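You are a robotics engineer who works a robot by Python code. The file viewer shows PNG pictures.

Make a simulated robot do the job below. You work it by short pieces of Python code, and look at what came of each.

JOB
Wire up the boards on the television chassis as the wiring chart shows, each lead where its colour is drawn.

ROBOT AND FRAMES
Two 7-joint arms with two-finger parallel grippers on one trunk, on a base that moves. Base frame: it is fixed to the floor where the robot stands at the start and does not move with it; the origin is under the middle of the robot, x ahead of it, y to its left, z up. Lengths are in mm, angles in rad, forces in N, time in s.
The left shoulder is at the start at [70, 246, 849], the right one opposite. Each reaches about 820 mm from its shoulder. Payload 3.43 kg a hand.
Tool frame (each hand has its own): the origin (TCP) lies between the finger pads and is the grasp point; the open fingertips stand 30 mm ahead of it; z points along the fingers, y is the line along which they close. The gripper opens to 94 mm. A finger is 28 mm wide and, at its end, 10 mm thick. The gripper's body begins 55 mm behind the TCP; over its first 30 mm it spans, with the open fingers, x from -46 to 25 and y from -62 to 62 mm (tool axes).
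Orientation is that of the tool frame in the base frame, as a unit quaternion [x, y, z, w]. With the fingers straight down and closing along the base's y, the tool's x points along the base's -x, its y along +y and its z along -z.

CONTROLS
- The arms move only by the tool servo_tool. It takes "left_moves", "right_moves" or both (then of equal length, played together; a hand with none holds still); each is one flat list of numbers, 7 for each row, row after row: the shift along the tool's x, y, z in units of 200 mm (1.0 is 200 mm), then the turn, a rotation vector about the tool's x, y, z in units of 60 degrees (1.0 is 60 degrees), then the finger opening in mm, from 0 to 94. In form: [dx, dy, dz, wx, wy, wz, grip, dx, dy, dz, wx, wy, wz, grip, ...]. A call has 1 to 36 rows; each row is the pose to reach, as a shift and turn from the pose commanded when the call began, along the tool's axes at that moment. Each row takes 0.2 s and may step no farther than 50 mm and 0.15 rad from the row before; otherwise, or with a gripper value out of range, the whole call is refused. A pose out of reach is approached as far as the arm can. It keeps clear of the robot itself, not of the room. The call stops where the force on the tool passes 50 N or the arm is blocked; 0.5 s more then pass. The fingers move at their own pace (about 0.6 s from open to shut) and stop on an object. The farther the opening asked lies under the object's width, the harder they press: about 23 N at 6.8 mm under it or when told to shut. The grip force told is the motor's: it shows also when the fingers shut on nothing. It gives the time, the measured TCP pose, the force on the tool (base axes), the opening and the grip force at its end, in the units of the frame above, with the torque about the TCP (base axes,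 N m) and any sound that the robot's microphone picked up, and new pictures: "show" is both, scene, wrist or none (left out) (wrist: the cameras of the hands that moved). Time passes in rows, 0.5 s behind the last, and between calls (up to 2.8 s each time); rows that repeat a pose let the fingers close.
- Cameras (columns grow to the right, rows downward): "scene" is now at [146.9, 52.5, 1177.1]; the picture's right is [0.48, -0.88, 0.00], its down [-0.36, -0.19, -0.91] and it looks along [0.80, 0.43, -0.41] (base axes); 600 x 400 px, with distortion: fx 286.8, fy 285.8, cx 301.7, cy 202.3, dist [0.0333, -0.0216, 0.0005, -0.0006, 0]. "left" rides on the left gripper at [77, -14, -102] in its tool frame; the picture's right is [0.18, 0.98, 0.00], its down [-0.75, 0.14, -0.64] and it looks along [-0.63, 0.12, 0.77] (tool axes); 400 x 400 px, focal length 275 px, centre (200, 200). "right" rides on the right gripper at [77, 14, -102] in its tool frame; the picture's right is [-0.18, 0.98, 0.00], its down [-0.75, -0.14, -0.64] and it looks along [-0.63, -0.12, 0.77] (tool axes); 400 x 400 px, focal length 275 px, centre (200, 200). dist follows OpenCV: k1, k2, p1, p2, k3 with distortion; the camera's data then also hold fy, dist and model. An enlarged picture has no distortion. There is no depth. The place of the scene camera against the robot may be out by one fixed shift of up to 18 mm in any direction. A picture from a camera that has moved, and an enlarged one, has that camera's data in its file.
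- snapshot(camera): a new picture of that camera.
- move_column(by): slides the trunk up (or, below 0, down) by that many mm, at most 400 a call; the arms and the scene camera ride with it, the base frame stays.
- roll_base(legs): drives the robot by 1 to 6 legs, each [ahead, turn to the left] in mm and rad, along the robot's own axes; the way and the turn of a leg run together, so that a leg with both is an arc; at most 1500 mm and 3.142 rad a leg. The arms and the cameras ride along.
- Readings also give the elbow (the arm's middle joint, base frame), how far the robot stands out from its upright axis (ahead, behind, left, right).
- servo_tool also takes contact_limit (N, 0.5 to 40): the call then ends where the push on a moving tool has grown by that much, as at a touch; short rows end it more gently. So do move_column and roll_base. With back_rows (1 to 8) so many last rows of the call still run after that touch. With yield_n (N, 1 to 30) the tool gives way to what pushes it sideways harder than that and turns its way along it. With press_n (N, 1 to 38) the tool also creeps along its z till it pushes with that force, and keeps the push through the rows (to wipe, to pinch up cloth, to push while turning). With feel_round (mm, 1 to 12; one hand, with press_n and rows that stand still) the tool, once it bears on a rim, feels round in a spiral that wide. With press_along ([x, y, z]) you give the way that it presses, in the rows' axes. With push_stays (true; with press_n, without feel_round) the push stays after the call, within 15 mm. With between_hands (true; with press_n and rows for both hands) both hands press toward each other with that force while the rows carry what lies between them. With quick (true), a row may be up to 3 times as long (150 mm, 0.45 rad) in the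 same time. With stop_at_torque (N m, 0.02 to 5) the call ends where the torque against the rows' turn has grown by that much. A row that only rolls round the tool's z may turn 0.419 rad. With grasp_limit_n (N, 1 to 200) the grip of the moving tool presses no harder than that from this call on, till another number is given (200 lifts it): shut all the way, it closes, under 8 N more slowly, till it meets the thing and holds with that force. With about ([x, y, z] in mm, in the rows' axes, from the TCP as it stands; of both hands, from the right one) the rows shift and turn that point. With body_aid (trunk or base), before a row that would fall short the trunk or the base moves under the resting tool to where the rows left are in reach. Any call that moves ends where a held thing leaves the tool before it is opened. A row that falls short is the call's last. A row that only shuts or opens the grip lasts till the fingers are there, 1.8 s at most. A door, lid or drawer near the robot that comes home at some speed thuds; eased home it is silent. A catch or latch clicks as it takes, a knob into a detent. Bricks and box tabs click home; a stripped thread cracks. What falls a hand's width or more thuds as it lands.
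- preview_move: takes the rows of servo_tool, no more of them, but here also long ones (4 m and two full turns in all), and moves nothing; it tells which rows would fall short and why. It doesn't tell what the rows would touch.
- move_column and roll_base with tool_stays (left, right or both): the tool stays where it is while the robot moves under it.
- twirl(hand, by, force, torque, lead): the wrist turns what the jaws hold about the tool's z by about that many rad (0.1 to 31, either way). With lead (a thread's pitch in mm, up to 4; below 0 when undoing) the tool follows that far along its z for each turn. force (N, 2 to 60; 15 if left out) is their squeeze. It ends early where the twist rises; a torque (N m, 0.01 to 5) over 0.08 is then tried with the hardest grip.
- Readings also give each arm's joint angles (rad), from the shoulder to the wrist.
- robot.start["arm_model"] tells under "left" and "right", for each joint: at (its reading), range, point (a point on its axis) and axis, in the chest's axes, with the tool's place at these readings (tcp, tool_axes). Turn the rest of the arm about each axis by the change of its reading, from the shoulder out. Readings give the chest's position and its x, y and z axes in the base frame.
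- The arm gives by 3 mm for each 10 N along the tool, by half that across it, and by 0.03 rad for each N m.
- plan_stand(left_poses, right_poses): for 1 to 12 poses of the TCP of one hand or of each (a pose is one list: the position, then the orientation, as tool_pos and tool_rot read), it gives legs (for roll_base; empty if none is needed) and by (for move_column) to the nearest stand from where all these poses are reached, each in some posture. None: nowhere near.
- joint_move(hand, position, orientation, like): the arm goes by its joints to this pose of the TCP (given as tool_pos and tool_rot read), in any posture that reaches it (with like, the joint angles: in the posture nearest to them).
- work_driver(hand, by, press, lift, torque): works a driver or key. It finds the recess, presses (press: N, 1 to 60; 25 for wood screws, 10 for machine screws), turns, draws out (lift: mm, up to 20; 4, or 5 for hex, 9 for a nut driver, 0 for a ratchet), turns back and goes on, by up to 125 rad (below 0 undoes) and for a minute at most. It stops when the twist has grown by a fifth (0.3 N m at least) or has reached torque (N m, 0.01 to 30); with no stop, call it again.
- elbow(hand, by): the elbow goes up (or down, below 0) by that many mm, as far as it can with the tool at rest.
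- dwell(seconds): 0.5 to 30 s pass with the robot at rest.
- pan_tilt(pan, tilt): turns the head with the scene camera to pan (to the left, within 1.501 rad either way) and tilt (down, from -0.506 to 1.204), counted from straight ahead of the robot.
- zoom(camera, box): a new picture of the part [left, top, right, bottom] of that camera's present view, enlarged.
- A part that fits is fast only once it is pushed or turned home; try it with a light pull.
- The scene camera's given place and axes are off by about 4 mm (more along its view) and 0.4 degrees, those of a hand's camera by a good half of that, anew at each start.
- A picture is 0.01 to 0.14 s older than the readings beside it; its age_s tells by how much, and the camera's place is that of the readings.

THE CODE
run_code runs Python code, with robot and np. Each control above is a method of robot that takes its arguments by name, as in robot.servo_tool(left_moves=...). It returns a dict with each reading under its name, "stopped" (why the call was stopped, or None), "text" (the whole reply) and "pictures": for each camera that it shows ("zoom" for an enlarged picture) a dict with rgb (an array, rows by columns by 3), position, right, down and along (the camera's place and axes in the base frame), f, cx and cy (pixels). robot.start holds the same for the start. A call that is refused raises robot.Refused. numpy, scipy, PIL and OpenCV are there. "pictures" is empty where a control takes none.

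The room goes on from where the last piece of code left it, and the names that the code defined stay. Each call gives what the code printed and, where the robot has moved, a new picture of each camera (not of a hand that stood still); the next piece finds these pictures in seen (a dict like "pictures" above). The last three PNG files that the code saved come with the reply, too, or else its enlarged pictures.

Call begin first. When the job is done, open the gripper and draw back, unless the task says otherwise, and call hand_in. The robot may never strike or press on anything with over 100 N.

Request:
begin()

```text
The code runs in /workdir/runs/start0.
time: 0.0
left_tool_pos: [375.3, 476.6, 1014.8]
left_tool_rot: [0.0, 1.0, 0.0, 0.0]
left_wrist_force: [0.4, 0.0, 0.1]
left_wrist_torque: [-0.01, -0.02, -0.01]
left_width: 94.1
left_grasp_force: 0.1
left_joint angles: [2.96, -0.075, -0.834, 1.367, 0.908, -2.108, -0.073]
left_elbow: [141.3, 243.0, 1131.6]
right_tool_pos: [421.7, 43.1, 1007.4]
right_tool_rot: [0.0, 1.0, 0.0, 0.0]
right_wrist_force: [1.5, 0.0, -0.3]
right_wrist_torque: [0.03, 0.02, -0.03]
right_width: 93.9
right_grasp_force: 0.1
right_joint angles: [2.545, -0.009, 1.251, 1.025, 1.688, 2.34, -2.998]
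right_elbow: [239.2, -217.9, 1080.3]
trunk travel left (down, up): [-429.0, 411.0]
robot x, y, heading: [-2.6, -2.9, 0.001]
stands out: [476.0, 272.0, 539.0, 309.0]
chest position: [-0.8, 1.1, 848.2]
chest axes: [[1.0, 0.0, -0.0001], [0.0, 1.0, -0.0001], [0.0001, 0.0001, 1.0]]
head pan, tilt: [0.496, 0.419]
at 0 s; pictures: scene, right, left
```

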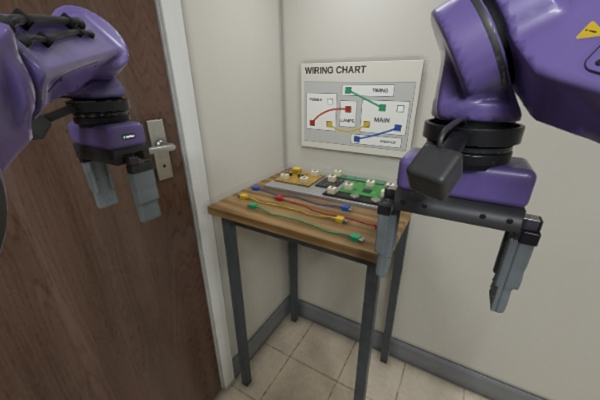

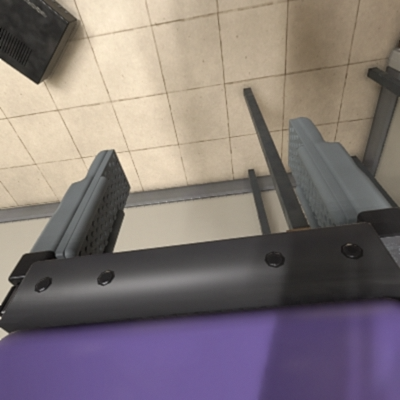

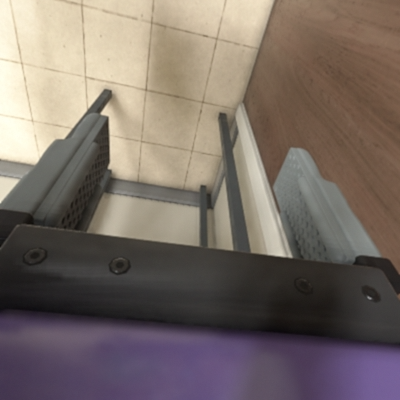

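```python
from PIL import Image
import cv2
print(robot.start.keys())
print(robot.start['arm_model'])
z=robot.zoom(camera='scene',box=[290,50,440,170]); Image.fromarray(z['pictures']['zoom']['rgb']).save('chart.png')
print({k:(v if k!='rgb' else v.shape) for k,v in z['pictures']['zoom'].items()})
z=robot.zoom(camera='scene',box=[210,145,410,275]); Image.fromarray(z['pictures']['zoom']['rgb']).save('bench.png')
print({k:(v if k!='rgb' else v.shape) for k,v in robot.start['pictures']['scene'].items()})
```

```text
dict_keys(['stopped', 'text', 'time', 'left_tool_pos', 'left_tool_rot', 'left_wrist_force', 'left_wrist_torque', 'left_width', 'left_grasp_force', 'left_joint angles', 'left_elbow', 'right_tool_pos', 'right_tool_rot', 'right_wrist_force', 'right_wrist_torque', 'right_width', 'right_grasp_force', 'right_joint angles', 'right_elbow', 'trunk travel left (down, up)', 'robot x, y, heading', 'stands out', 'chest position', 'chest axes', 'head pan, tilt', 'pictures', 'arm_model'])
{'left': {'at': [2.96008, -0.07505, -0.83374, 1.36607, 0.90775, -2.10818, -0.074], 'range': [[-1.15192, 2.96706], [-0.40143, 2.56563], [-2.56563, 2.56563], [0.03491, 2.51327], [-2.86234, 2.86234], [-2.86234, 2.86234], [-3.00197, 3.00197]], 'point': [[69.9, 176.9, 0.1], [69.9, 246.2, 0.1], [85.5, 239.6, 85.3], [141.9, 246.3, 282.1], [217.3, 315.4, 325.4], [375.1, 476.4, 355.9], [375.1, 476.4, 300.9]], 'axis': [[0.0, -1.0, -0.0001], [-0.9836, 0.0, 0.1804], [-0.1799, 0.0751, -0.9808], [-0.7193, 0.6701, 0.1832], [-0.6936, -0.7077, -0.1343], [0.0635, -0.8638, 0.4998], [-0.0004, -0.0005, 1.0]], 'slides': [False, False, False, False, False, False, False], 'tcp': [375.2, 476.5, 165.9], 'tool_axes': [[-1.0, 0.0004, -0.0004], [0.0004, 1.0, 0.0005], [0.0004, 0.0005, -1.0]]}, 'right': {'at': [2.54452, -0.00855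, 1.25088, 1.02468, 1.68843, 2.34049, -2.9983], 'range': [[-1.15192, 2.96706], [-0.40143, 2.56563], [-2.56563, 2.56563], [0.03491, 2.51327], [-2.86234, 2.86234], [-2.86234, 2.86234], [-3.00197, 3.00197]], 'point': [[69.9, -177.2, 0.1], [69.9, -246.4, 0.0], [118.7, -245.7, 71.9], [240.2, -215.8, 234.1], [305.2, -143.0, 287.1], [421.2, 42.5, 349.2], [421.3, 42.6, 294.2]], 'axis': [[0.0, -1.0, -0.0001], [0.8271, 0.0001, -0.5621], [0.5621, 0.0083, 0.8271], [-0.7866, 0.3144, 0.5314], [0.5104, 0.8155, 0.273], [-0.1235, 0.8577, -0.4991], [0.0005, 0.0013, -1.0]], 'slides': [False, False, False, False, False, False, False], 'tcp': [421.3, 42.8, 159.2], 'tool_axes': [[-1.0, -0.0001, -0.0006], [-0.0001, 1.0, 0.0013], [0.0005, 0.0013, -1.0]]}}
{'position': array([ 146.9,   52.5, 1177.1]), 'right': array([ 4.762e-01, -8.794e-01,  1.000e-04]), 'down': array([-0.3573, -0.1936, -0.9137]), 'along': array([ 0.8035,  0.435 , -0.4064]), 'f': 950.0, 'cx': 91.5, 'cy': 502.6, 'age_s': 0.019, 'rgb': (396, 600, 3)}
{'position': array([ 146.9,   52.5, 1177.1]), 'right': array([ 4.762e-01, -8.794e-01,  1.000e-04]), 'down': array([-0.3573, -0.1936, -0.9137]), 'along': array([ 0.8035,  0.435 , -0.4064]), 'f': 286.8, 'cx': 301.7, 'cy': 202.3, 'fy': 285.8, 'dist': array([ 0.0333, -0.0216,  0.0005, -0.0006,  0.    ]), 'model': 'radial', 'age_s': 0.019, 'rgb': (400, 600, 3)}
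at 0 s; pictures: chart.png, bench.png
```

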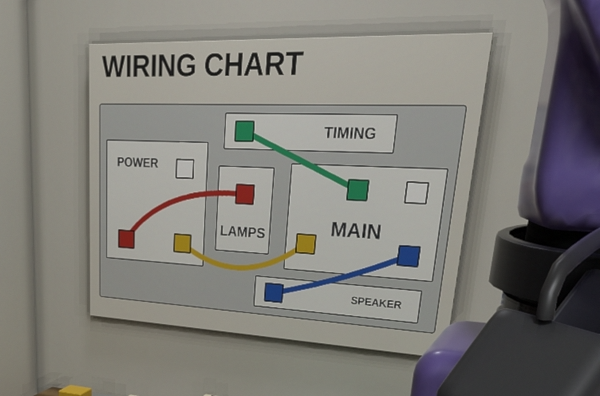

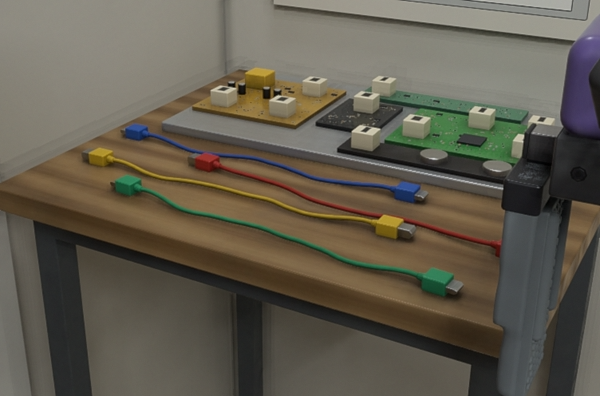

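```python
import numpy as np, cv2
from scipy.spatial.transform import Rotation as Rot
np.set_printoptions(precision=3,suppress=True,linewidth=160)
def ray(p,u,v):
    if 'dist' in p:
        K=np.array([[p['f'],0,p['cx']],[0,p.get('fy',p['f']),p['cy']],[0,0,1]])
        x,y=cv2.undistortPoints(np.array([[[u,v]]],float),K,np.array(p['dist'],float))[0,0]
    else:
        x=(u-p['cx'])/p['f'];y=(v-p['cy'])/p.get('fy',p['f'])
    d=np.array(p['along'])+x*np.array(p['right'])+y*np.array(p['down'])
    return np.array(p['position'],float),d/np.linalg.norm(d)
def onz(p,u,v,z):
    o,d=ray(p,u,v); return o+d*(z-o[2])/d[2]
def proj(p,X):
    X=np.array(X,float)-p['position']
    c=np.array([X@p['right'],X@p['down'],X@p['along']])
    x,y=c[0]/c[2],c[1]/c[2]
    if 'dist' in p:
        k1,k2,p1,p2,k3=p['dist'];r2=x*x+y*y;k=1+k1*r2+k2*r2*r2+k3*r2**3
        x,y=x*k+2*p1*x*y+p2*(r2+2*x*x),y*k+p1*(r2+2*y*y)+2*p2*x*y
    return np.array([p['cx']+p['f']*x,p['cy']+p.get('fy',p['f'])*y])
def tri(obs):
    A=np.zeros((3,3));b=np.zeros(3);rs=[]
    for p,u,v in obs:
        o,d=ray(p,u,v);M=np.eye(3)-np.outer(d,d);A+=M;b+=M@o;rs.append((o,M))
    X=np.linalg.solve(A,b)
    return X,[float(np.linalg.norm(M@(X-o))) for o,M in rs]
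s0=robot.start['pictures']['scene']
for n,uv in dict(FL=(246,386),RL=(294,321),RR=(384,362),wallcorner=(299,316),doorframe=(222,398),wr=(490,398)).items():
    print(n,onz(s0,*uv,0))
for z in (700,750,800,850):
    print(z,[onz(s0,*uv,z) for uv in [(208,207),(376,254),(285,170),(410,213)]])
Image.fromarray(s0['rgb']).resize((1500,1000),Image.LANCZOS).save('a.png')
```

```text
FL [725.567 625.765   0.   ]
RL [1113.063  620.891    0.   ]
RR [1103.909  152.97     0.   ]
wallcorner [1154.946  614.3      0.   ]
doorframe [642.828 679.178   0.   ]
wr [1148.311 -253.953    0.   ]
700 [array([874.618, 865.527, 700.   ]), array([867.076, 196.927, 700.   ]), array([1431.216,  851.968,  700.   ]), array([1197.109,  157.52 ,  700.   ])]
750 [array([798.353, 780.322, 750.   ]), array([791.602, 181.791, 750.   ]), array([1296.62 ,  768.184,  750.   ]), array([1087.047,  146.514,  750.   ])]
800 [array([722.088, 695.117, 800.   ]), array([716.127, 166.655, 800.   ]), array([1162.024,  684.4  ,  800.   ]), array([976.986, 135.508, 800.   ])]
850 [array([645.824, 609.911, 850.   ]), array([640.653, 151.519, 850.   ]), array([1027.428,  600.616,  850.   ]), array([866.924, 124.502, 850.   ])]
at 0 s; pictures: a.png
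```

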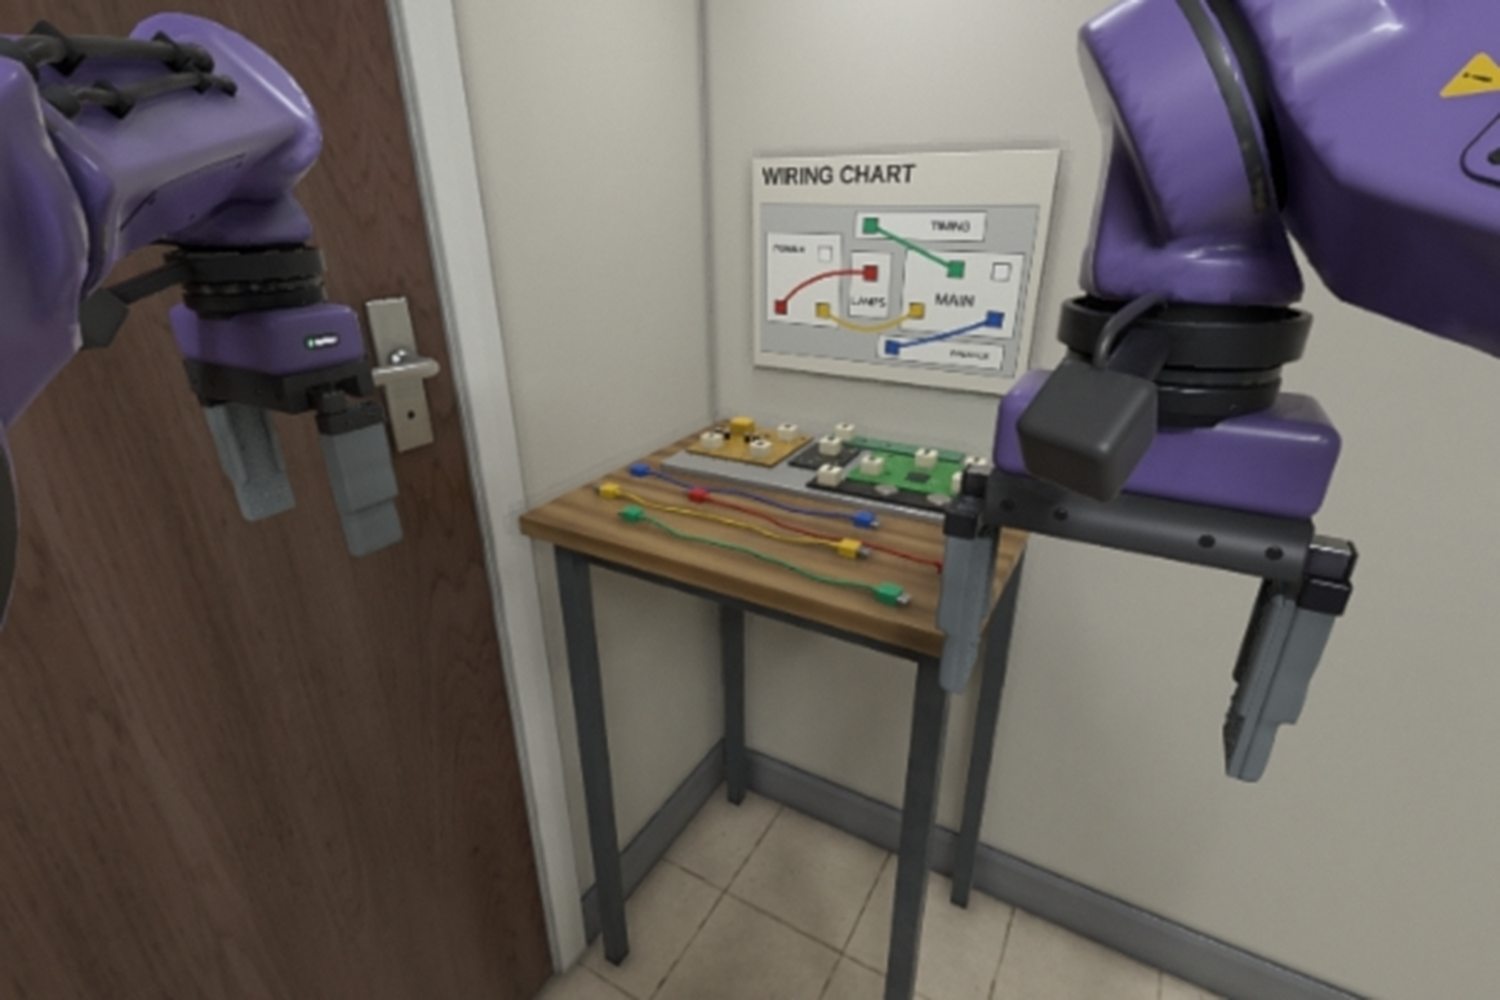

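```python
ims=[]
for pan,tilt in [(-0.9,0.7),(0,1.0),(1.3,0.7)]:
    r=robot.pan_tilt(pan=pan,tilt=tilt); ims.append(r['pictures']['scene']['rgb'])
    print({k:(v if k!='rgb' else v.shape) for k,v in r['pictures']['scene'].items()})
Image.fromarray(np.vstack(ims)).save('a.png')
r=robot.pan_tilt(pan=0.45,tilt=0.5)
print(r['text'])
```

```text
{'position': array([ 112.1,  -77.9, 1147.4]), 'right': array([-0.784, -0.621,  0.   ]), 'down': array([-0.4  ,  0.505, -0.765]), 'along': array([ 0.475, -0.6  , -0.644]), 'f': 286.8, 'cx': 301.7, 'cy': 202.3, 'fy': 285.8, 'dist': array([ 0.033, -0.022,  0.001, -0.001,  0.   ]), 'model': 'radial', 'age_s': 0.049, 'rgb': (400, 600, 3)}
{'position': array([ 130.3,    0. , 1120.3]), 'right': array([-0.003, -1.   ,  0.   ]), 'down': array([-0.841,  0.002, -0.541]), 'along': array([ 0.541, -0.002, -0.841]), 'f': 286.8, 'cx': 301.7, 'cy': 202.3, 'fy': 285.8, 'dist': array([ 0.033, -0.022,  0.001, -0.001,  0.   ]), 'model': 'radial', 'age_s': 0.048, 'rgb': (400, 600, 3)}
{'position': array([  76.9,   96.2, 1147.4]), 'right': array([ 0.964, -0.268, -0.   ]), 'down': array([-0.172, -0.62 , -0.765]), 'along': array([ 0.205,  0.737, -0.644]), 'f': 286.8, 'cx': 301.7, 'cy': 202.3, 'fy': 285.8, 'dist': array([ 0.033, -0.022,  0.001, -0.001,  0.   ]), 'model': 'radial', 'age_s': 0.051, 'rgb': (400, 600, 3)}
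time: 7.0
left_tool_pos: [375.3, 476.6, 1014.8]
left_tool_rot: [0.0, 1.0, 0.0, 0.0]
left_wrist_force: [0.8, 0.3, -0.2]
left_wrist_torque: [-0.01, -0.03, 0.0]
left_width: 94.1
left_grasp_force: 0.0
left_joint angles: [2.96, -0.075, -0.834, 1.367, 0.908, -2.108, -0.073]
left_elbow: [142.1, 247.5, 1131.9]
right_tool_pos: [421.7, 43.1, 1007.4]
right_tool_rot: [0.0, 1.0, 0.0, 0.0]
right_wrist_force: [0.3, 0.3, 0.0]
right_wrist_torque: [-0.02, -0.01, 0.02]
right_width: 93.9
right_grasp_force: 0.0
right_joint angles: [2.545, -0.009, 1.251, 1.025, 1.688, 2.34, -2.998]
right_elbow: [239.2, -217.9, 1080.3]
trunk travel left (down, up): [-429.0, 411.0]
robot x, y, heading: [-2.6, -2.9, 0.001]
stands out: [476.0, 272.0, 539.0, 309.0]
chest position: [-0.8, 1.1, 848.2]
chest axes: [[1.0, 0.0, -0.0001], [0.0, 1.0, -0.0001], [0.0001, 0.0001, 1.0]]
head pan, tilt: [0.449, 0.501]
at 7 s; pictures: scene, a.png
```

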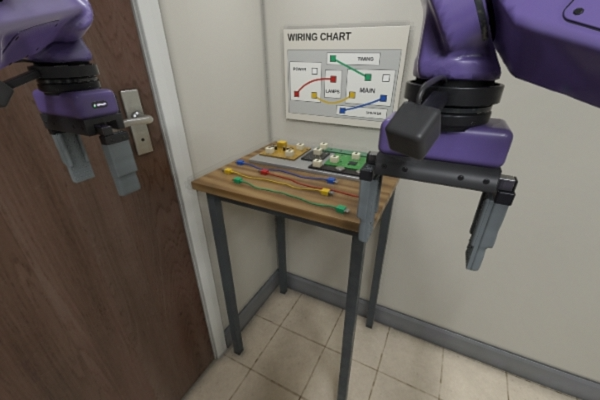

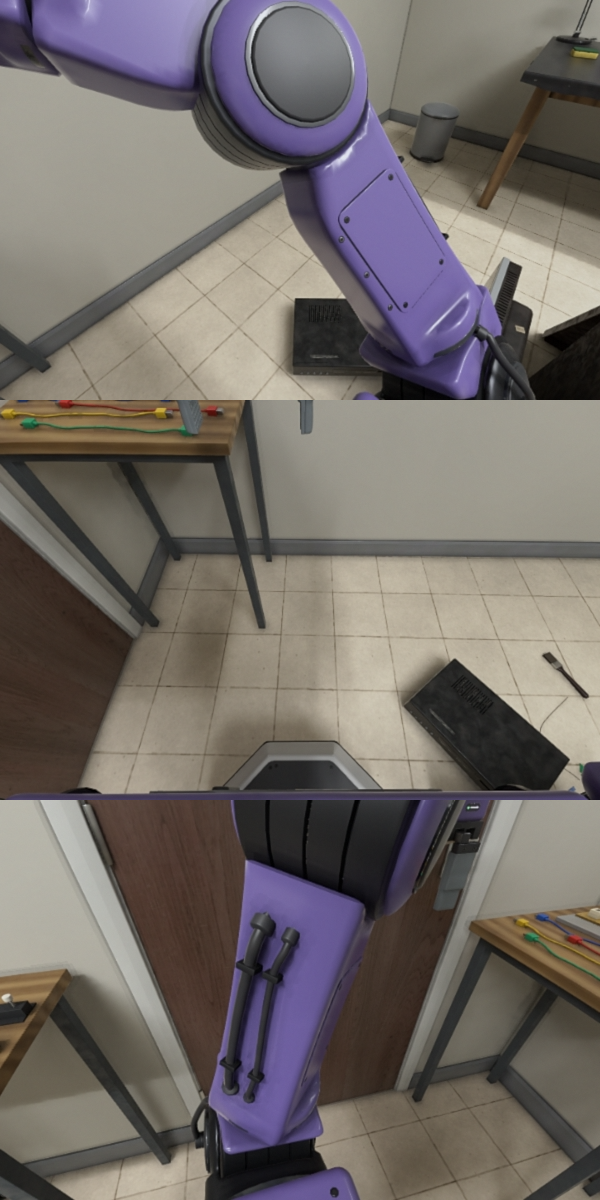

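```python
s1=seen['scene']
pf=dict(s0); pf.update(position=np.array([130.3,0,1120.3]),right=np.array([-0.003,-1,0]),down=np.array([-0.841,0.002,-0.541]),along=np.array([0.541,-0.002,-0.841]))
for n,uv,z in [('box',(404,305),0),('box',(454,259),50),('box',(569,359),50),('FR leg',(262,229),0),('FL leg',(155,226),0),('RR',(268,161),0),('RL',(177,160),0),('door',(88,385),0),('door',(135,238),0),('base',(300,342),250)]:
    print(n,onz(pf,*uv,z))
for z in (800,820,840):
    print(z,onz(pf,231,44,z),onz(pf,0,42,z),onz(s0,208,207,z),onz(s0,376,254,z),onz(s1,192,182,z))
```

```text
box [ 390.255 -385.351    0.   ]
box [ 552.838 -597.223   50.   ]
box [ 207.458 -872.684   50.   ]
FR leg [712.081 171.452   0.   ]
FL leg [729.326 639.54    0.   ]
RR [1103.547  168.966    0.   ]
RL [1110.357  632.158    0.   ]
door [142.878 695.477   0.   ]
door [671.838 707.927   0.   ]
base [235.149   3.719 250.   ]
800 [721.283 141.928 800.   ] [733.383 620.206 800.   ] [722.088 695.117 800.   ] [716.127 166.655 800.   ] [724.737 697.352 800.   ]
820 [684.381 133.066 820.   ] [695.726 581.48  820.   ] [691.582 661.034 820.   ] [685.937 160.601 820.   ] [693.363 662.017 820.   ]
840 [647.479 124.204 840.   ] [658.068 542.753 840.   ] [661.077 626.952 840.   ] [655.748 154.546 840.   ] [661.989 626.681 840.   ]
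at 7 s; pictures: none, as the robot has not moved
```

```python
S=dict(r)  # latest state
def upd(r):
    global S
    S=dict(r); return r
def pose(h):
    return np.array(S[h+'_tool_pos'],float),Rot.from_quat(S[h+'_tool_rot'])
GR={'left':94,'right':94}
def mkrows(p0,R0,way,step=40,astep=0.12):
    # way: list of (p,R,grip); interpolated rows relative to p0,R0
    rows=[];pp,RR=p0,R0
    for p,R,g in way:
        p=np.array(p,float)
        rv=(RR.inv()*R).as_rotvec()
        n=max(1,int(np.ceil(max(np.linalg.norm(p-pp)/step,np.linalg.norm(rv)/astep))))
        for i in range(1,n+1):
            pi=pp+(p-pp)*i/n;Ri=RR*Rot.from_rotvec(rv*i/n)
            rows.append(list(R0.inv().apply(pi-p0)/200)+list((R0.inv()*Ri).as_rotvec()/(np.pi/3))+[g])
        pp,RR=p,R
    return rows
def flat(rows): return [float(x) for r_ in rows for x in r_]
def brief(h):
    p,R=pose(h)
    print(h,'t',S['time'],'pos',p,'z',R.apply([0,0,1]),'y',R.apply([0,1,0]),'F',S[h+'_wrist_force'],'w',S[h+'_width'],'gf',S[h+'_grasp_force'],'elb',S[h+'_elbow'],'stop',S['stopped'])
def go(h,p=None,R=None,g=None,step=40,astep=0.12,hold=0,quiet=False,**kw):
    p0,R0=pose(h)
    p=p0 if p is None else np.array(p,float); R=R0 if R is None else R
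    if g is not None: GR[h]=g
    rows=mkrows(p0,R0,[(p,R,GR[h])],step,astep)
    rows+= [rows[-1]]*hold
    assert len(rows)<=36,len(rows)
    r=upd(robot.servo_tool(**{h+'_moves':flat(rows)},**kw))
    if not quiet: brief(h)
    return r
def prev(h,way):
    p0,R0=pose(h)
    rows=mkrows(p0,R0,way,step=1000,astep=1.5)
    return robot.preview_move(**{h+'_moves':flat(rows)})
DOWN=Rot.from_quat([0,1,0,0])
print(prev('right',[([380,-220,1010],DOWN,94)])['text'])
print(prev('left',[([360,170,1015],DOWN,94)])['text'])
```

```text
right hand would fall short: row 1 (row 1: joint 7 at its end (1 is at the shoulder); short by 131.0 mm and 0.017 rad; another posture of the arm reaches the last pose; with body_aid the robot looks for a place from which the rows are in reach)
left hand would fall short: row 1 (row 1: the arm would meet the robot's body; short by 227.0 mm and 0.0 rad; another posture of the arm reaches the last pose; with body_aid the robot looks for a place from which the rows are in reach)
at 7 s; pictures: scene
```

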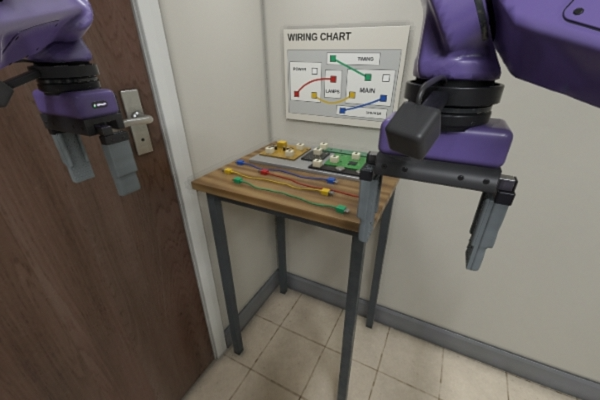

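```python
from scipy.optimize import least_squares
AM=robot.start['arm_model']
def fkc(h,q):
    m=AM[h];R=np.eye(3);t=np.zeros(3);pts=[];axs=[]
    for i in range(7):
        a=np.array(m['axis'][i]);a=a/np.linalg.norm(a);p=np.array(m['point'][i])
        pts.append(R@p+t);axs.append(R@a)
        Ri=Rot.from_rotvec(a*(q[i]-m['at'][i])).as_matrix()
        t=R@(p-Ri@p)+t;R=R@Ri
    return R@np.array(m['tcp'])+t,R@np.array(m['tool_axes']).T,np.array(pts),np.array(axs)
def chest(st=None):
    st=S if st is None else st
    return np.array(st['chest position'],float),np.array(st['chest axes'],float).T
def fk(h,q,ch=None):
    c,C=chest() if ch is None else ch
    p,R,pts,axs=fkc(h,q)
    return C@p+c,C@R,pts@C.T+c,axs@C.T
def ik(h,p,R,q0,ch=None,it=60,marg=0.08):
    lo,hi=np.array(AM[h]['range']).T;lo=lo+marg;hi=hi-marg
    q=np.clip(np.array(q0,float),lo,hi);Rm=R.as_matrix()
    for k in range(it):
        pp,RR,pts,axs=fk(h,q,ch)
        e=np.r_[(p-pp)/300,Rot.from_matrix(Rm@RR.T).as_rotvec()]
        if np.linalg.norm(e)<1e-3: return q,True
        J=np.vstack([np.cross(axs,pp-pts).T/300,axs.T])
        W=np.ones(7)
        for _ in range(2):
            Jw=J*W
            dq=W*(Jw.T@np.linalg.solve(Jw@Jw.T+2e-3*np.eye(6),e))
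            bad=((q<=lo)&(dq<0))|((q>=hi)&(dq>0))
            if not bad.any():break
            W[bad]=0
        n=np.abs(dq).max()
        if n>0.4:dq*=0.4/n
        q=np.clip(q+dq,lo,hi)
    return q,False
def margin(h,q):
    lo,hi=np.array(AM[h]['range']).T
    return np.minimum(q-lo,hi-q).min()
def sols(h,p,R,ch=None,n=30,seed=0):
    rng=np.random.default_rng(seed);lo,hi=np.array(AM[h]['range']).T;out=[]
    for i in range(n):
        q,ok=ik(h,np.array(p,float),R,rng.uniform(lo,hi),ch)
        if ok: out.append(q)
    return sorted(out,key=lambda q:-margin(h,q))
for h in ('left','right'):
    print(fk(h,S[h+'_joint angles'])[0],S[h+'_tool_pos'])
    print(fk(h,np.zeros(7))[2],fk(h,np.zeros(7))[0])
for q in sols('right',[420,-200,1010],DOWN)[:10]: print(q,round(margin('right',q),2),fk('right',q)[2][3])
print()
for q in sols('left',[400,200,1010],DOWN)[:10]: print(q,round(margin('left',q),2),fk('left',q)[2][3])
```

```text
[ 374.317  477.629 1013.697] [375.3, 476.6, 1014.8]
[[ 69.1   178.    848.275]
 [ 69.099 247.3   848.282]
 [ 69.126 247.222 761.415]
 [ 39.429 247.205 558.747]
 [ 69.139 247.204 451.732]
 [ 69.111 247.223 224.241]
 [ 69.088 247.198 169.241]] [ 69.137 247.231  34.241]
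[ 420.433   44.07  1007.35 ] [421.7, 43.1, 1007.4]
[[  69.1   -176.1    848.311]
 [  69.048 -245.3    848.388]
 [  69.106 -245.336  761.488]
 [  39.401 -245.344  558.799]
 [  69.126 -245.437  451.793]
 [  69.077 -245.517  224.367]
 [  69.007 -245.545  169.367]] [  68.952 -245.544   34.367]
[ 2.668  0.664  1.136  1.495  0.236 -2.517  1.791] 0.3 [ 191.68  -402.606 1060.286]
[ 2.52   0.704  1.347  1.494  0.293 -2.705  2.026] 0.16 [ 213.918 -410.59  1039.131]
[ 2.501  0.707  1.373  1.495  0.306 -2.733  2.061] 0.13 [ 216.693 -411.228 1036.431]
[ 2.478  0.71   1.404  1.495  0.325 -2.77   2.104] 0.09 [ 219.884 -411.848 1033.328]
[ 2.478  0.71   1.404  1.495  0.326 -2.77   2.105] 0.09 [ 219.848 -411.89  1033.32 ]
[ 2.476  0.711  1.407  1.496  0.326 -2.772  2.107] 0.09 [ 220.098 -412.061 1032.962]
[2.471 0.711 1.414 1.495 1.028 2.782 2.815] 0.08 [ 220.915 -412.069 1032.284]
[2.471 0.711 1.414 1.495 1.028 2.782 2.815] 0.08 [ 220.919 -412.084 1032.266]
[2.47  0.712 1.416 1.496 1.028 2.782 2.816] 0.08 [ 220.976 -412.226 1032.09 ]
[ 2.471  0.711  1.414  1.495  0.332 -2.782  2.119] 0.08 [ 220.909 -412.029 1032.324]

[ 2.611  0.726  1.271  1.567  0.29  -2.622  1.972] 0.24 [ 195.638  418.326 1046.899]
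[ 2.552  0.738  1.351  1.566  0.321 -2.698  2.067] 0.16 [ 204.488  420.501 1039.024]
[ 2.539  0.74   1.368  1.567  0.33  -2.715  2.088] 0.15 [ 206.254  421.021 1037.281]
[2.516 0.743 1.399 1.567 1.104 2.75  2.886] 0.11 [ 209.692  421.541 1034.252]
[ 2.505  0.744  1.413  1.566  0.357 -2.766  2.15 ] 0.1 [ 211.223  421.789 1032.851]
[ 2.504  0.744  1.415  1.566  0.359 -2.768  2.153] 0.09 [ 211.328  421.837 1032.725]
[ 2.501  0.745  1.419  1.566  0.361 -2.773  2.159] 0.09 [ 211.826  421.878 1032.301]
[2.495 0.746 1.427 1.567 1.063 2.782 2.867] 0.08 [ 212.692  422.074 1031.439]
[ 2.495  0.745  1.427  1.567  0.366 -2.782  2.17 ] 0.08 [ 212.669  422.037 1031.492]
[ 2.495  0.745  1.427  1.567  0.366 -2.782  2.17 ] 0.08 [ 212.647  422.016 1031.53 ]
at 7 s; pictures: none, as the robot has not moved
```

```python
r=upd(robot.move_column(by=330)); print(r['text'])
r=upd(robot.pan_tilt(pan=0.45,tilt=0.7)); s2=r['pictures']['scene']
for h,p in (('right',[400,-220,1080]),('left',[380,170,1080])):
    for q in sols(h,p,DOWN)[:8]: print(h,q,round(margin(h,q),2),fk(h,q)[2][3])
    print(prev(h,[(p,DOWN,94)])['text'])
```

```text
time: 11.5
left_tool_pos: [375.6, 476.6, 1344.0]
left_tool_rot: [0.0, 1.0, 0.0, 0.0]
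left_wrist_force: [0.4, 0.4, 0.3]
left_wrist_torque: [-0.02, -0.02, 0.0]
left_width: 94.1
left_grasp_force: 0.0
left_joint angles: [2.96, -0.073, -0.834, 1.358, 0.913, -2.117, -0.068]
left_elbow: [141.5, 247.0, 1459.6]
right_tool_pos: [420.8, 43.5, 1337.7]
right_tool_rot: [0.0, 1.0, 0.0, 0.0]
right_wrist_force: [-0.1, 0.2, -1.2]
right_wrist_torque: [0.01, 0.02, -0.01]
right_width: 93.9
right_grasp_force: 0.1
right_joint angles: [2.548, -0.01, 1.248, 1.018, 1.686, 2.349, -3.007]
right_elbow: [240.8, -213.9, 1413.9]
trunk travel left (down, up): [-759.0, 81.0]
robot x, y, heading: [-2.6, -2.9, 0.001]
stands out: [476.0, 272.0, 539.0, 309.0]
chest position: [-0.1, -0.4, 1177.8]
chest axes: [[1.0, 0.0, -0.0001], [0.0, 1.0, -0.0003], [0.0001, 0.0003, 1.0]]
head pan, tilt: [0.449, 0.501]
right [ 2.424  1.035  0.944  2.178 -0.615 -1.765  1.535] 0.34 [ 193.59  -483.666 1293.608]
right [ 2.411  1.039  0.959  2.178 -0.616 -1.775  1.542] 0.34 [ 194.249 -484.357 1291.462]
right [ 1.287  1.044  2.169  2.178 -0.486 -2.521  2.107] 0.34 [ 234.349 -485.067 1147.518]
right [ 2.453  1.023  0.912  2.178 -0.612 -1.745  1.519] 0.33 [ 192.111 -482.071 1298.341]
right [ 1.262  1.035  2.197  2.178 -0.47  -2.552  2.133] 0.31 [ 235.43  -483.754 1143.429]
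right [ 2.632  0.929  0.711  2.178  1.608  1.602 -2.692] 0.31 [ 181.433 -467.415 1331.81 ]
right [ 1.227  1.022  2.234  2.178 -0.447 -2.596  2.17 ] 0.27 [ 236.804 -481.888 1137.787]
right [ 1.757  1.125  1.662  2.178  1.037  2.156 -2.817] 0.19 [ 218.055 -495.519 1208.824]
every row is in reach
left [ 2.537  0.848  0.867  2.223 -0.57  -1.573  1.549] 0.29 [ 204.105  447.683 1338.606]
left [ 2.265  0.955  1.151  2.223 -0.612 -1.78   1.719] 0.29 [ 223.055  466.184 1289.926]
left [ 1.356  0.926  2.092  2.223 -0.482 -2.492  2.262] 0.29 [ 263.144  461.384 1150.911]
left [ 1.309  0.908  2.141  2.223 -0.45  -2.555  2.315] 0.29 [ 264.987  458.447 1142.265]
left [ 1.401  0.94   2.045  2.223 -0.506 -2.438  2.218] 0.29 [ 261.358  463.819 1158.917]
left [ 2.313  0.941  1.101  2.223  1.458  1.746 -2.525] 0.29 [ 220.15  464.03 1297.81]
left [ 1.78   1.002  1.653  2.223  1.096  2.109 -2.621] 0.29 [ 246.196  473.566 1217.895]
left [ 1.73   0.999  1.704  2.223  1.06   2.145 -2.637] 0.29 [ 248.232  473.132 1210.667]
left hand would fall short: row 1 (row 1: the arm would meet the robot's body; short by 312.0 mm and 0.0 rad; another posture of the arm reaches the last pose; with body_aid the robot looks for a place from which the rows are in reach)
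at 13 s; pictures: scene, right, left
```

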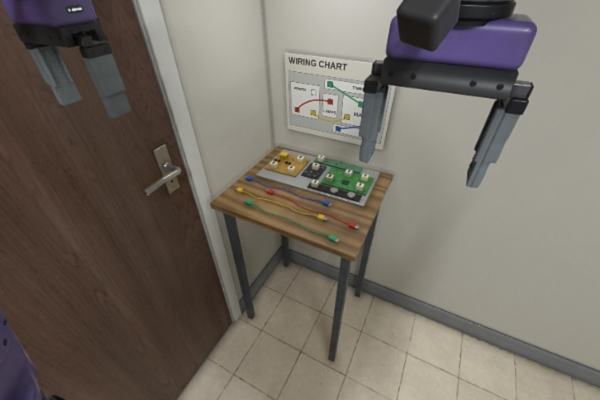

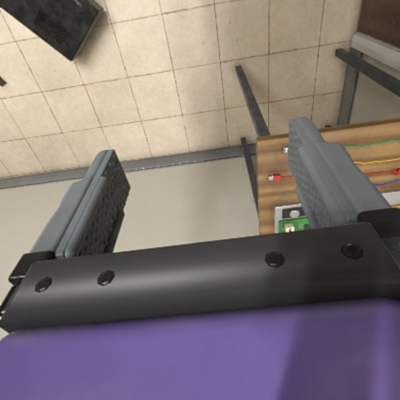

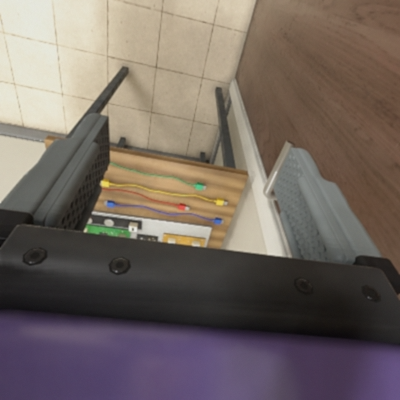

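```python
def zm(cam,box,name=None):
    z=robot.zoom(camera=cam,box=[int(b) for b in box])['pictures']['zoom']
    if name: Image.fromarray(z['rgb']).save(name)
    return z
zA=zm('scene',[255,140,385,215],'a.png')
zB=zm('scene',[228,165,368,255],'b.png')
print(tri([(s0,208,207),(s2,211,203)]))
```

```text
(array([707.447, 677.829, 809.903]), [0.6197718049291829, 0.619771804929228])
at 13 s; pictures: a.png, b.png
```

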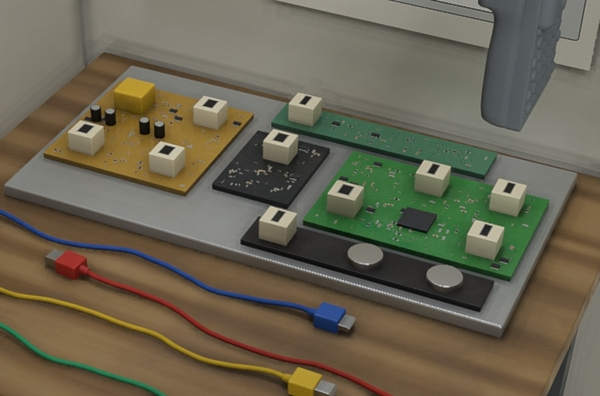

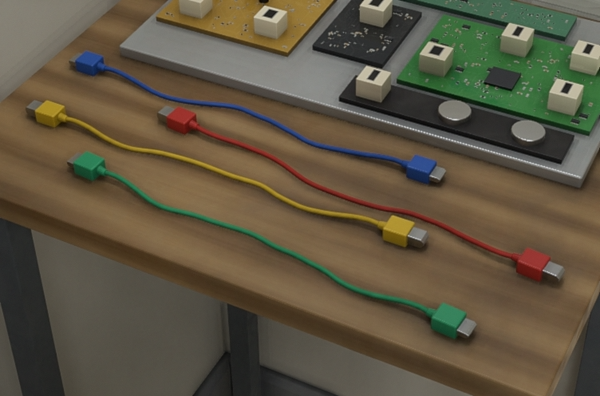

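```python
go('right',[400,-220,1120],DOWN)
print(S['right_joint angles'])
print(prev('left',[([400,330,1150],DOWN,94)])['text'])
for q in sols('left',[400,330,1150],DOWN)[:12]: print(q,round(margin('left',q),2),fk('left',q)[2][3])
```

```text
right t 15.0 pos [ 401.2 -221.3 1119.7] z [ 0.     0.002 -1.   ] y [0.    1.    0.002] F [-0.6, 0.3, -0.4] w 93.9 gf 0.0 elb [188.8, -481.6, 1296.3] stop None
[2.457, 1.031, 1.019, 2.126, 1.445, 1.892, -2.78]
left hand would fall short: row 1 (row 1: the arm would meet the robot's body; short by 106.0 mm and 0.0 rad; another posture of the arm reaches the last pose; with body_aid the robot looks for a place from which the rows are in reach)
[ 1.995  1.351  1.605  2.047 -0.297 -2.485  1.724] 0.38 [ 153.266  521.615 1216.825]
[ 1.987  1.351  1.614  2.047 -0.296 -2.488  1.727] 0.37 [ 153.485  521.606 1216.417]
[1.492 1.312 2.154 2.047 0.614 2.743 2.737] 0.12 [ 168.843  519.053 1186.623]
[ 1.476  1.31   2.172  2.047 -0.145 -2.756  1.983] 0.11 [ 169.439  518.873 1185.401]
[-1.055  1.791 -1.635  2.047 -0.311 -2.451  1.693] 0.1 [ 150.841  521.589 1221.749]
[ 1.461  1.307  2.189  2.047 -0.135 -2.77   1.996] 0.09 [ 170.074  518.669 1184.263]
[ 1.448  1.305  2.204  2.047 -0.127 -2.781  2.007] 0.08 [ 170.561  518.512 1183.216]
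[ 1.444  1.304  2.207  2.048 -0.127 -2.782  2.008] 0.08 [ 170.566  518.515 1182.953]
[2.006 1.352 1.594 2.047 0.903 2.481 2.922] 0.08 [ 152.972  521.624 1217.386]
[1.443 1.304 2.208 2.048 0.57  2.782 2.705] 0.08 [ 170.543  518.524 1182.878]
[ 1.445  1.304  2.206  2.048 -0.127 -2.782  2.008] 0.08 [ 170.6    518.501 1183.025]
at 15 s; pictures: scene, right
```

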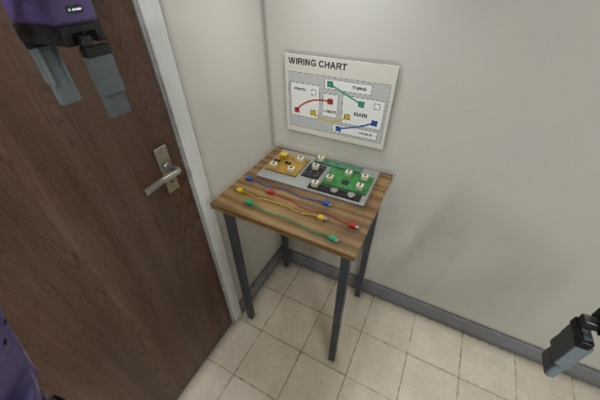

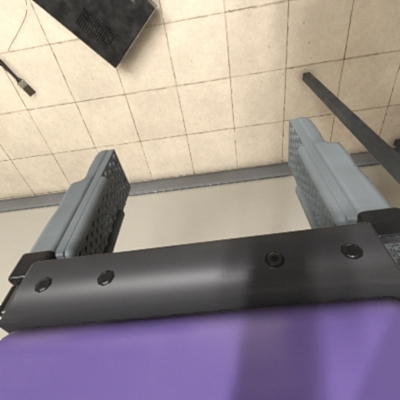

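```python
for way in ([[400,476,1150]],[[400,476,1150],[430,330,1120]],[[480,440,1200],[480,300,1120]],[[480,400,1344]],[[450,476,1100],[450,250,1100]]):
    print(way,prev('left',[(p,DOWN,94) for p in way])['text'])
```

```text
[[400, 476, 1150]] every row is in reach
[[400, 476, 1150], [430, 330, 1120]] every row is in reach
[[480, 440, 1200], [480, 300, 1120]] every row is in reach
[[480, 400, 1344]] every row is in reach
[[450, 476, 1100], [450, 250, 1100]] every row is in reach
at 15 s; pictures: scene
```

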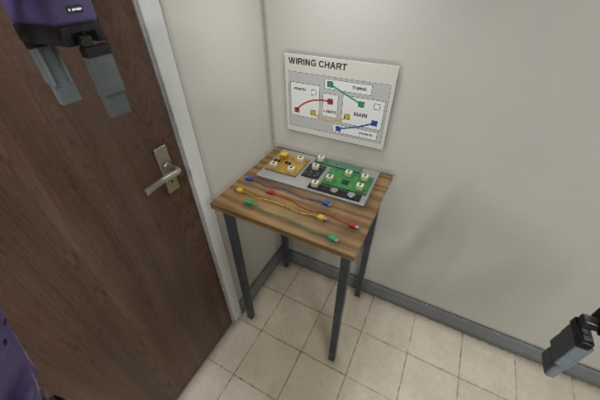

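```python
go('left',[480,440,1200],DOWN)
go('left',[460,280,1120],DOWN)
print(S['left_joint angles'],S['stands out'])
r=upd(robot.roll_base(legs=[[0,0.22],[380,0],[0,-0.22]]))
print(r['text'])
r=upd(robot.pan_tilt(pan=0.6,tilt=0.85)); s3=r['pictures']['scene']
```

```text
left t 16.6 pos [ 477.8  440.  1199.5] z [ 0.  0. -1.] y [0. 1. 0.] F [0.4, -0.2, 1.0] w 94.1 gf 0.1 elb [231.2, 216.2, 1417.8] stop None
left t 18.2 pos [ 461.5  282.4 1121.2] z [ 0.     0.002 -1.   ] y [0.    1.    0.002] F [-0.3, -1.1, -0.9] w 94.1 gf 0.1 elb [173.5, 164.7, 1440.7] stop None
[2.866, -0.309, -0.297, 1.894, 0.773, -1.29, -0.056] [510.0, 272.0, 344.0, 556.0]
time: 22.6
left_tool_pos: [832.3, 365.5, 1121.9]
left_tool_rot: [-0.001, 1.0, 0.0, 0.0]
left_wrist_force: [-0.2, -0.3, -0.3]
left_wrist_torque: [0.01, -0.02, -0.01]
left_width: 94.1
left_grasp_force: 0.0
left_joint angles: [2.866, -0.307, -0.297, 1.892, 0.773, -1.292, -0.056]
left_elbow: [542.1, 251.2, 1440.5]
right_tool_pos: [773.3, -134.9, 1119.0]
right_tool_rot: [-0.001, 1.0, 0.001, 0.0]
right_wrist_force: [-0.5, 0.0, 0.0]
right_wrist_torque: [0.02, -0.02, -0.02]
right_width: 93.9
right_grasp_force: 0.0
right_joint angles: [2.454, 1.03, 1.018, 2.129, 1.443, 1.888, -2.775]
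right_elbow: [564.1, -397.8, 1300.8]
trunk travel left (down, up): [-759.0, 81.0]
robot x, y, heading: [373.5, 85.2, 0.006]
stands out: [510.0, 272.0, 343.0, 557.0]
chest position: [371.0, 83.0, 1178.8]
chest axes: [[1.0, 0.003, 0.0002], [-0.003, 1.0, 0.0006], [-0.0002, -0.0006, 1.0]]
head pan, tilt: [0.449, 0.7]
at 24 s; pictures: scene, right, left
```

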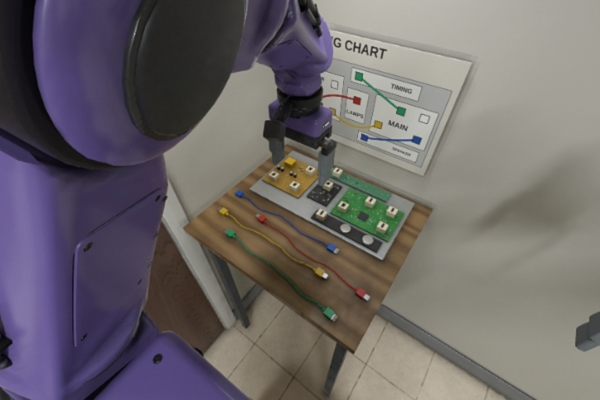

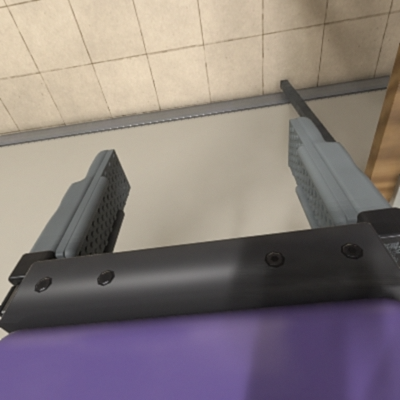

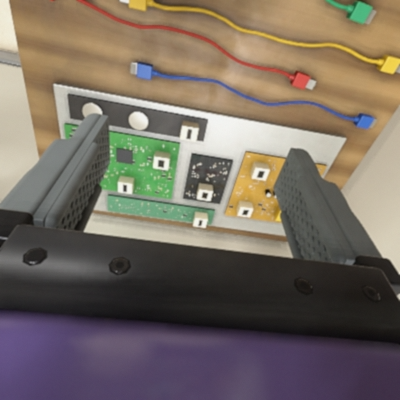

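```python
l3=seen['left']
z1=zm('scene',[260,150,350,210],'a.png')
z2=zm('scene',[310,185,410,252],'b.png')
z3=zm('scene',[305,238,385,328],'c.png')
```

```text
at 24 s; pictures: a.png, b.png, c.png
```

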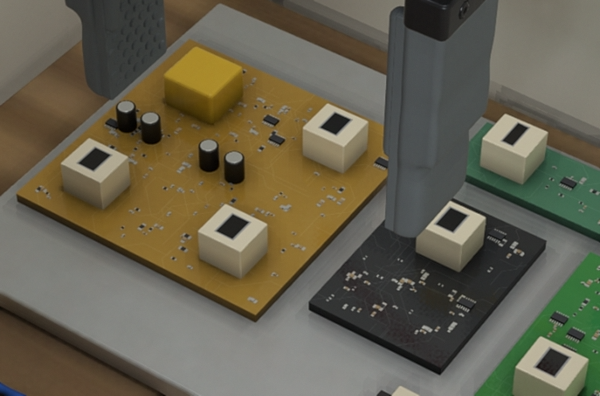

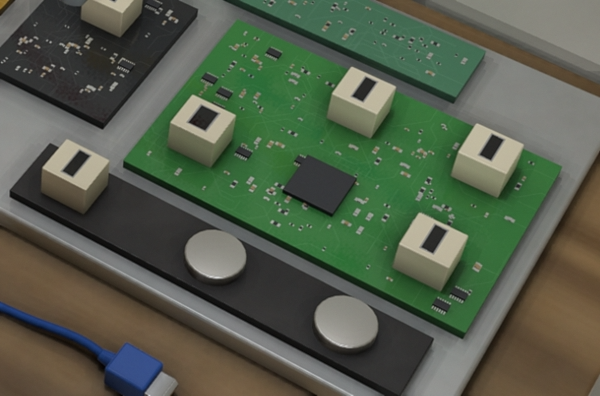

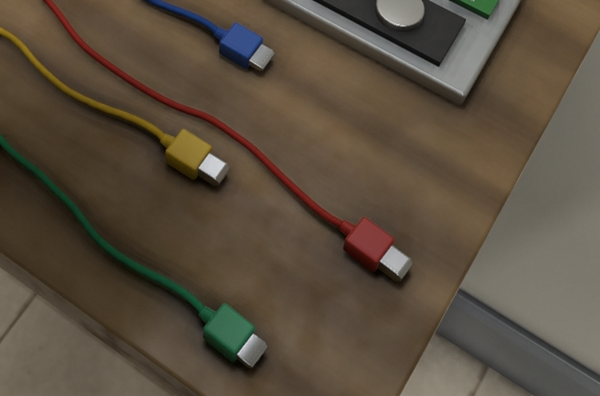

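```python
z4=zm('scene',[210,185,280,245],'a.png')
z5=zm('left',[105,115,225,235],'b.png')
z6=zm('left',[180,130,290,240],'c.png')
```

```text
at 24 s; pictures: a.png, b.png, c.png
```

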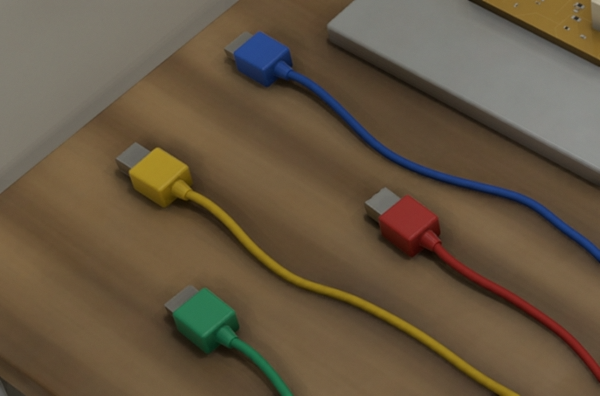

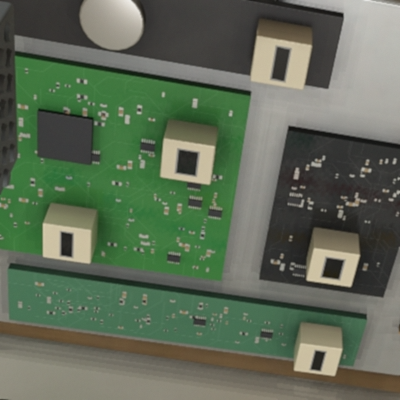

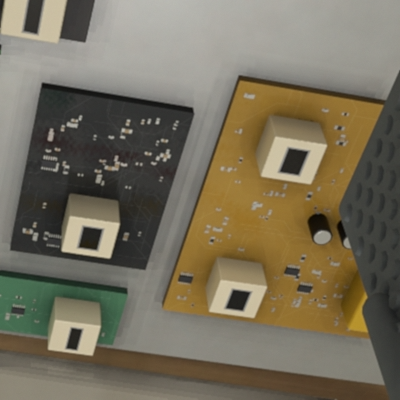

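```python
obsS={'P_red':[(zA,86,131),(z1,95,158)],
'P_yel':[(zA,168,153),(z1,232,226),(z6,294,162)],
'P_x':[(zA,210,105),(z1,335,123),(z6,238,299)],
'L_red':[(zA,281,140),(z1,451,219),(z5,333,267)],
'T_grn':[(zA,305,101),(z1,515,133),(z5,317,360)],
'M_yel':[(zA,345,190),(z2,203,118),(z5,187,162)],
'M_grn':[(zA,432,170),(z2,364,89),(z5,66,243)],
'M_x':[(zA,508,188),(z2,491,146)],
'M_blu':[(zA,485,230),(z2,434,238)],
'S_blu':[(zA,277,219),(z2,76,162),(z5,282,63)]}
SK={}
for k,o in obsS.items():
    X,e=tri(o);SK[k]=X;print(k,X,np.round(e,1))
obsP={'bluR':[(zB,422,164),(z3,241,42)],'yelR':[(zB,399,226),(z3,189,150)],'redR':[(zB,533,259),(z3,369,240)],'grnR':[(zB,449,315),(z3,229,327)],
'bluL':[(zB,88,58),(z4,263,52)],'yelL':[(zB,50,108),(z4,160,170)],'redL':[(zB,181,114),(z4,409,218)],'grnL':[(zB,89,161),(z4,205,312)]}
PL={}
for k,o in obsP.items():
    X,e=tri(o);PL[k]=X;print(k,X,np.round(e,1))
print({k:(v if k!='rgb' else v.shape) for k,v in z5.items()})
print(repr(l3['position']),l3['along'].tolist(),l3['right'].tolist())
```

```text
P_red [999.764 587.128 837.542] [1.2 1.2]
P_yel [996.786 502.369 840.517] [1.  2.5 1.9]
P_x [1081.818  501.625  842.488] [1.4 1.9 2.8]
L_red [1052.585  418.363  846.097] [2.2 2.5 2.9]
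T_grn [1117.514  422.29   849.472] [2.9 1.9 3.4]
M_yel [997.294 336.361 852.417] [2.7 1.4 2.8]
M_grn [1055.408  280.947  854.043] [3.5 1.8 2.8]
M_x [1068.598  219.468  842.813] [0.7 0.7]
M_blu [1000.796  218.988  844.698] [0.7 0.7]
S_blu [941.917 372.942 847.907] [2.7 2.5 2.7]
bluR [875.021 300.604 824.86 ] [0. 0.]
yelR [798.934 288.984 823.871] [0.1 0.1]
redR [807.847 183.406 825.2  ] [0.4 0.4]
grnR [727.299 220.24  824.706] [0.1 0.1]
bluL [887.184 635.481 820.561] [0.4 0.4]
yelL [806.846 621.325 823.171] [0.1 0.1]
redL [847.708 513.278 824.257] [0.1 0.1]
grnL [763.079 552.304 821.302] [0.4 0.4]
{'position': array([ 756.5,  351. , 1222.4]), 'right': array([-0.185,  0.983, -0.   ]), 'down': array([0.753, 0.142, 0.642]), 'along': array([ 0.631,  0.119, -0.766]), 'f': 915.6, 'cx': 316.7, 'cy': 283.3, 'age_s': 0.045, 'rgb': (400, 400, 3)}
array([ 756.5,  351. , 1222.4]) [0.6314, 0.1188, -0.7663] [-0.1853, 0.9827, -0.0003]
at 24 s; pictures: none, as the robot has not moved
```

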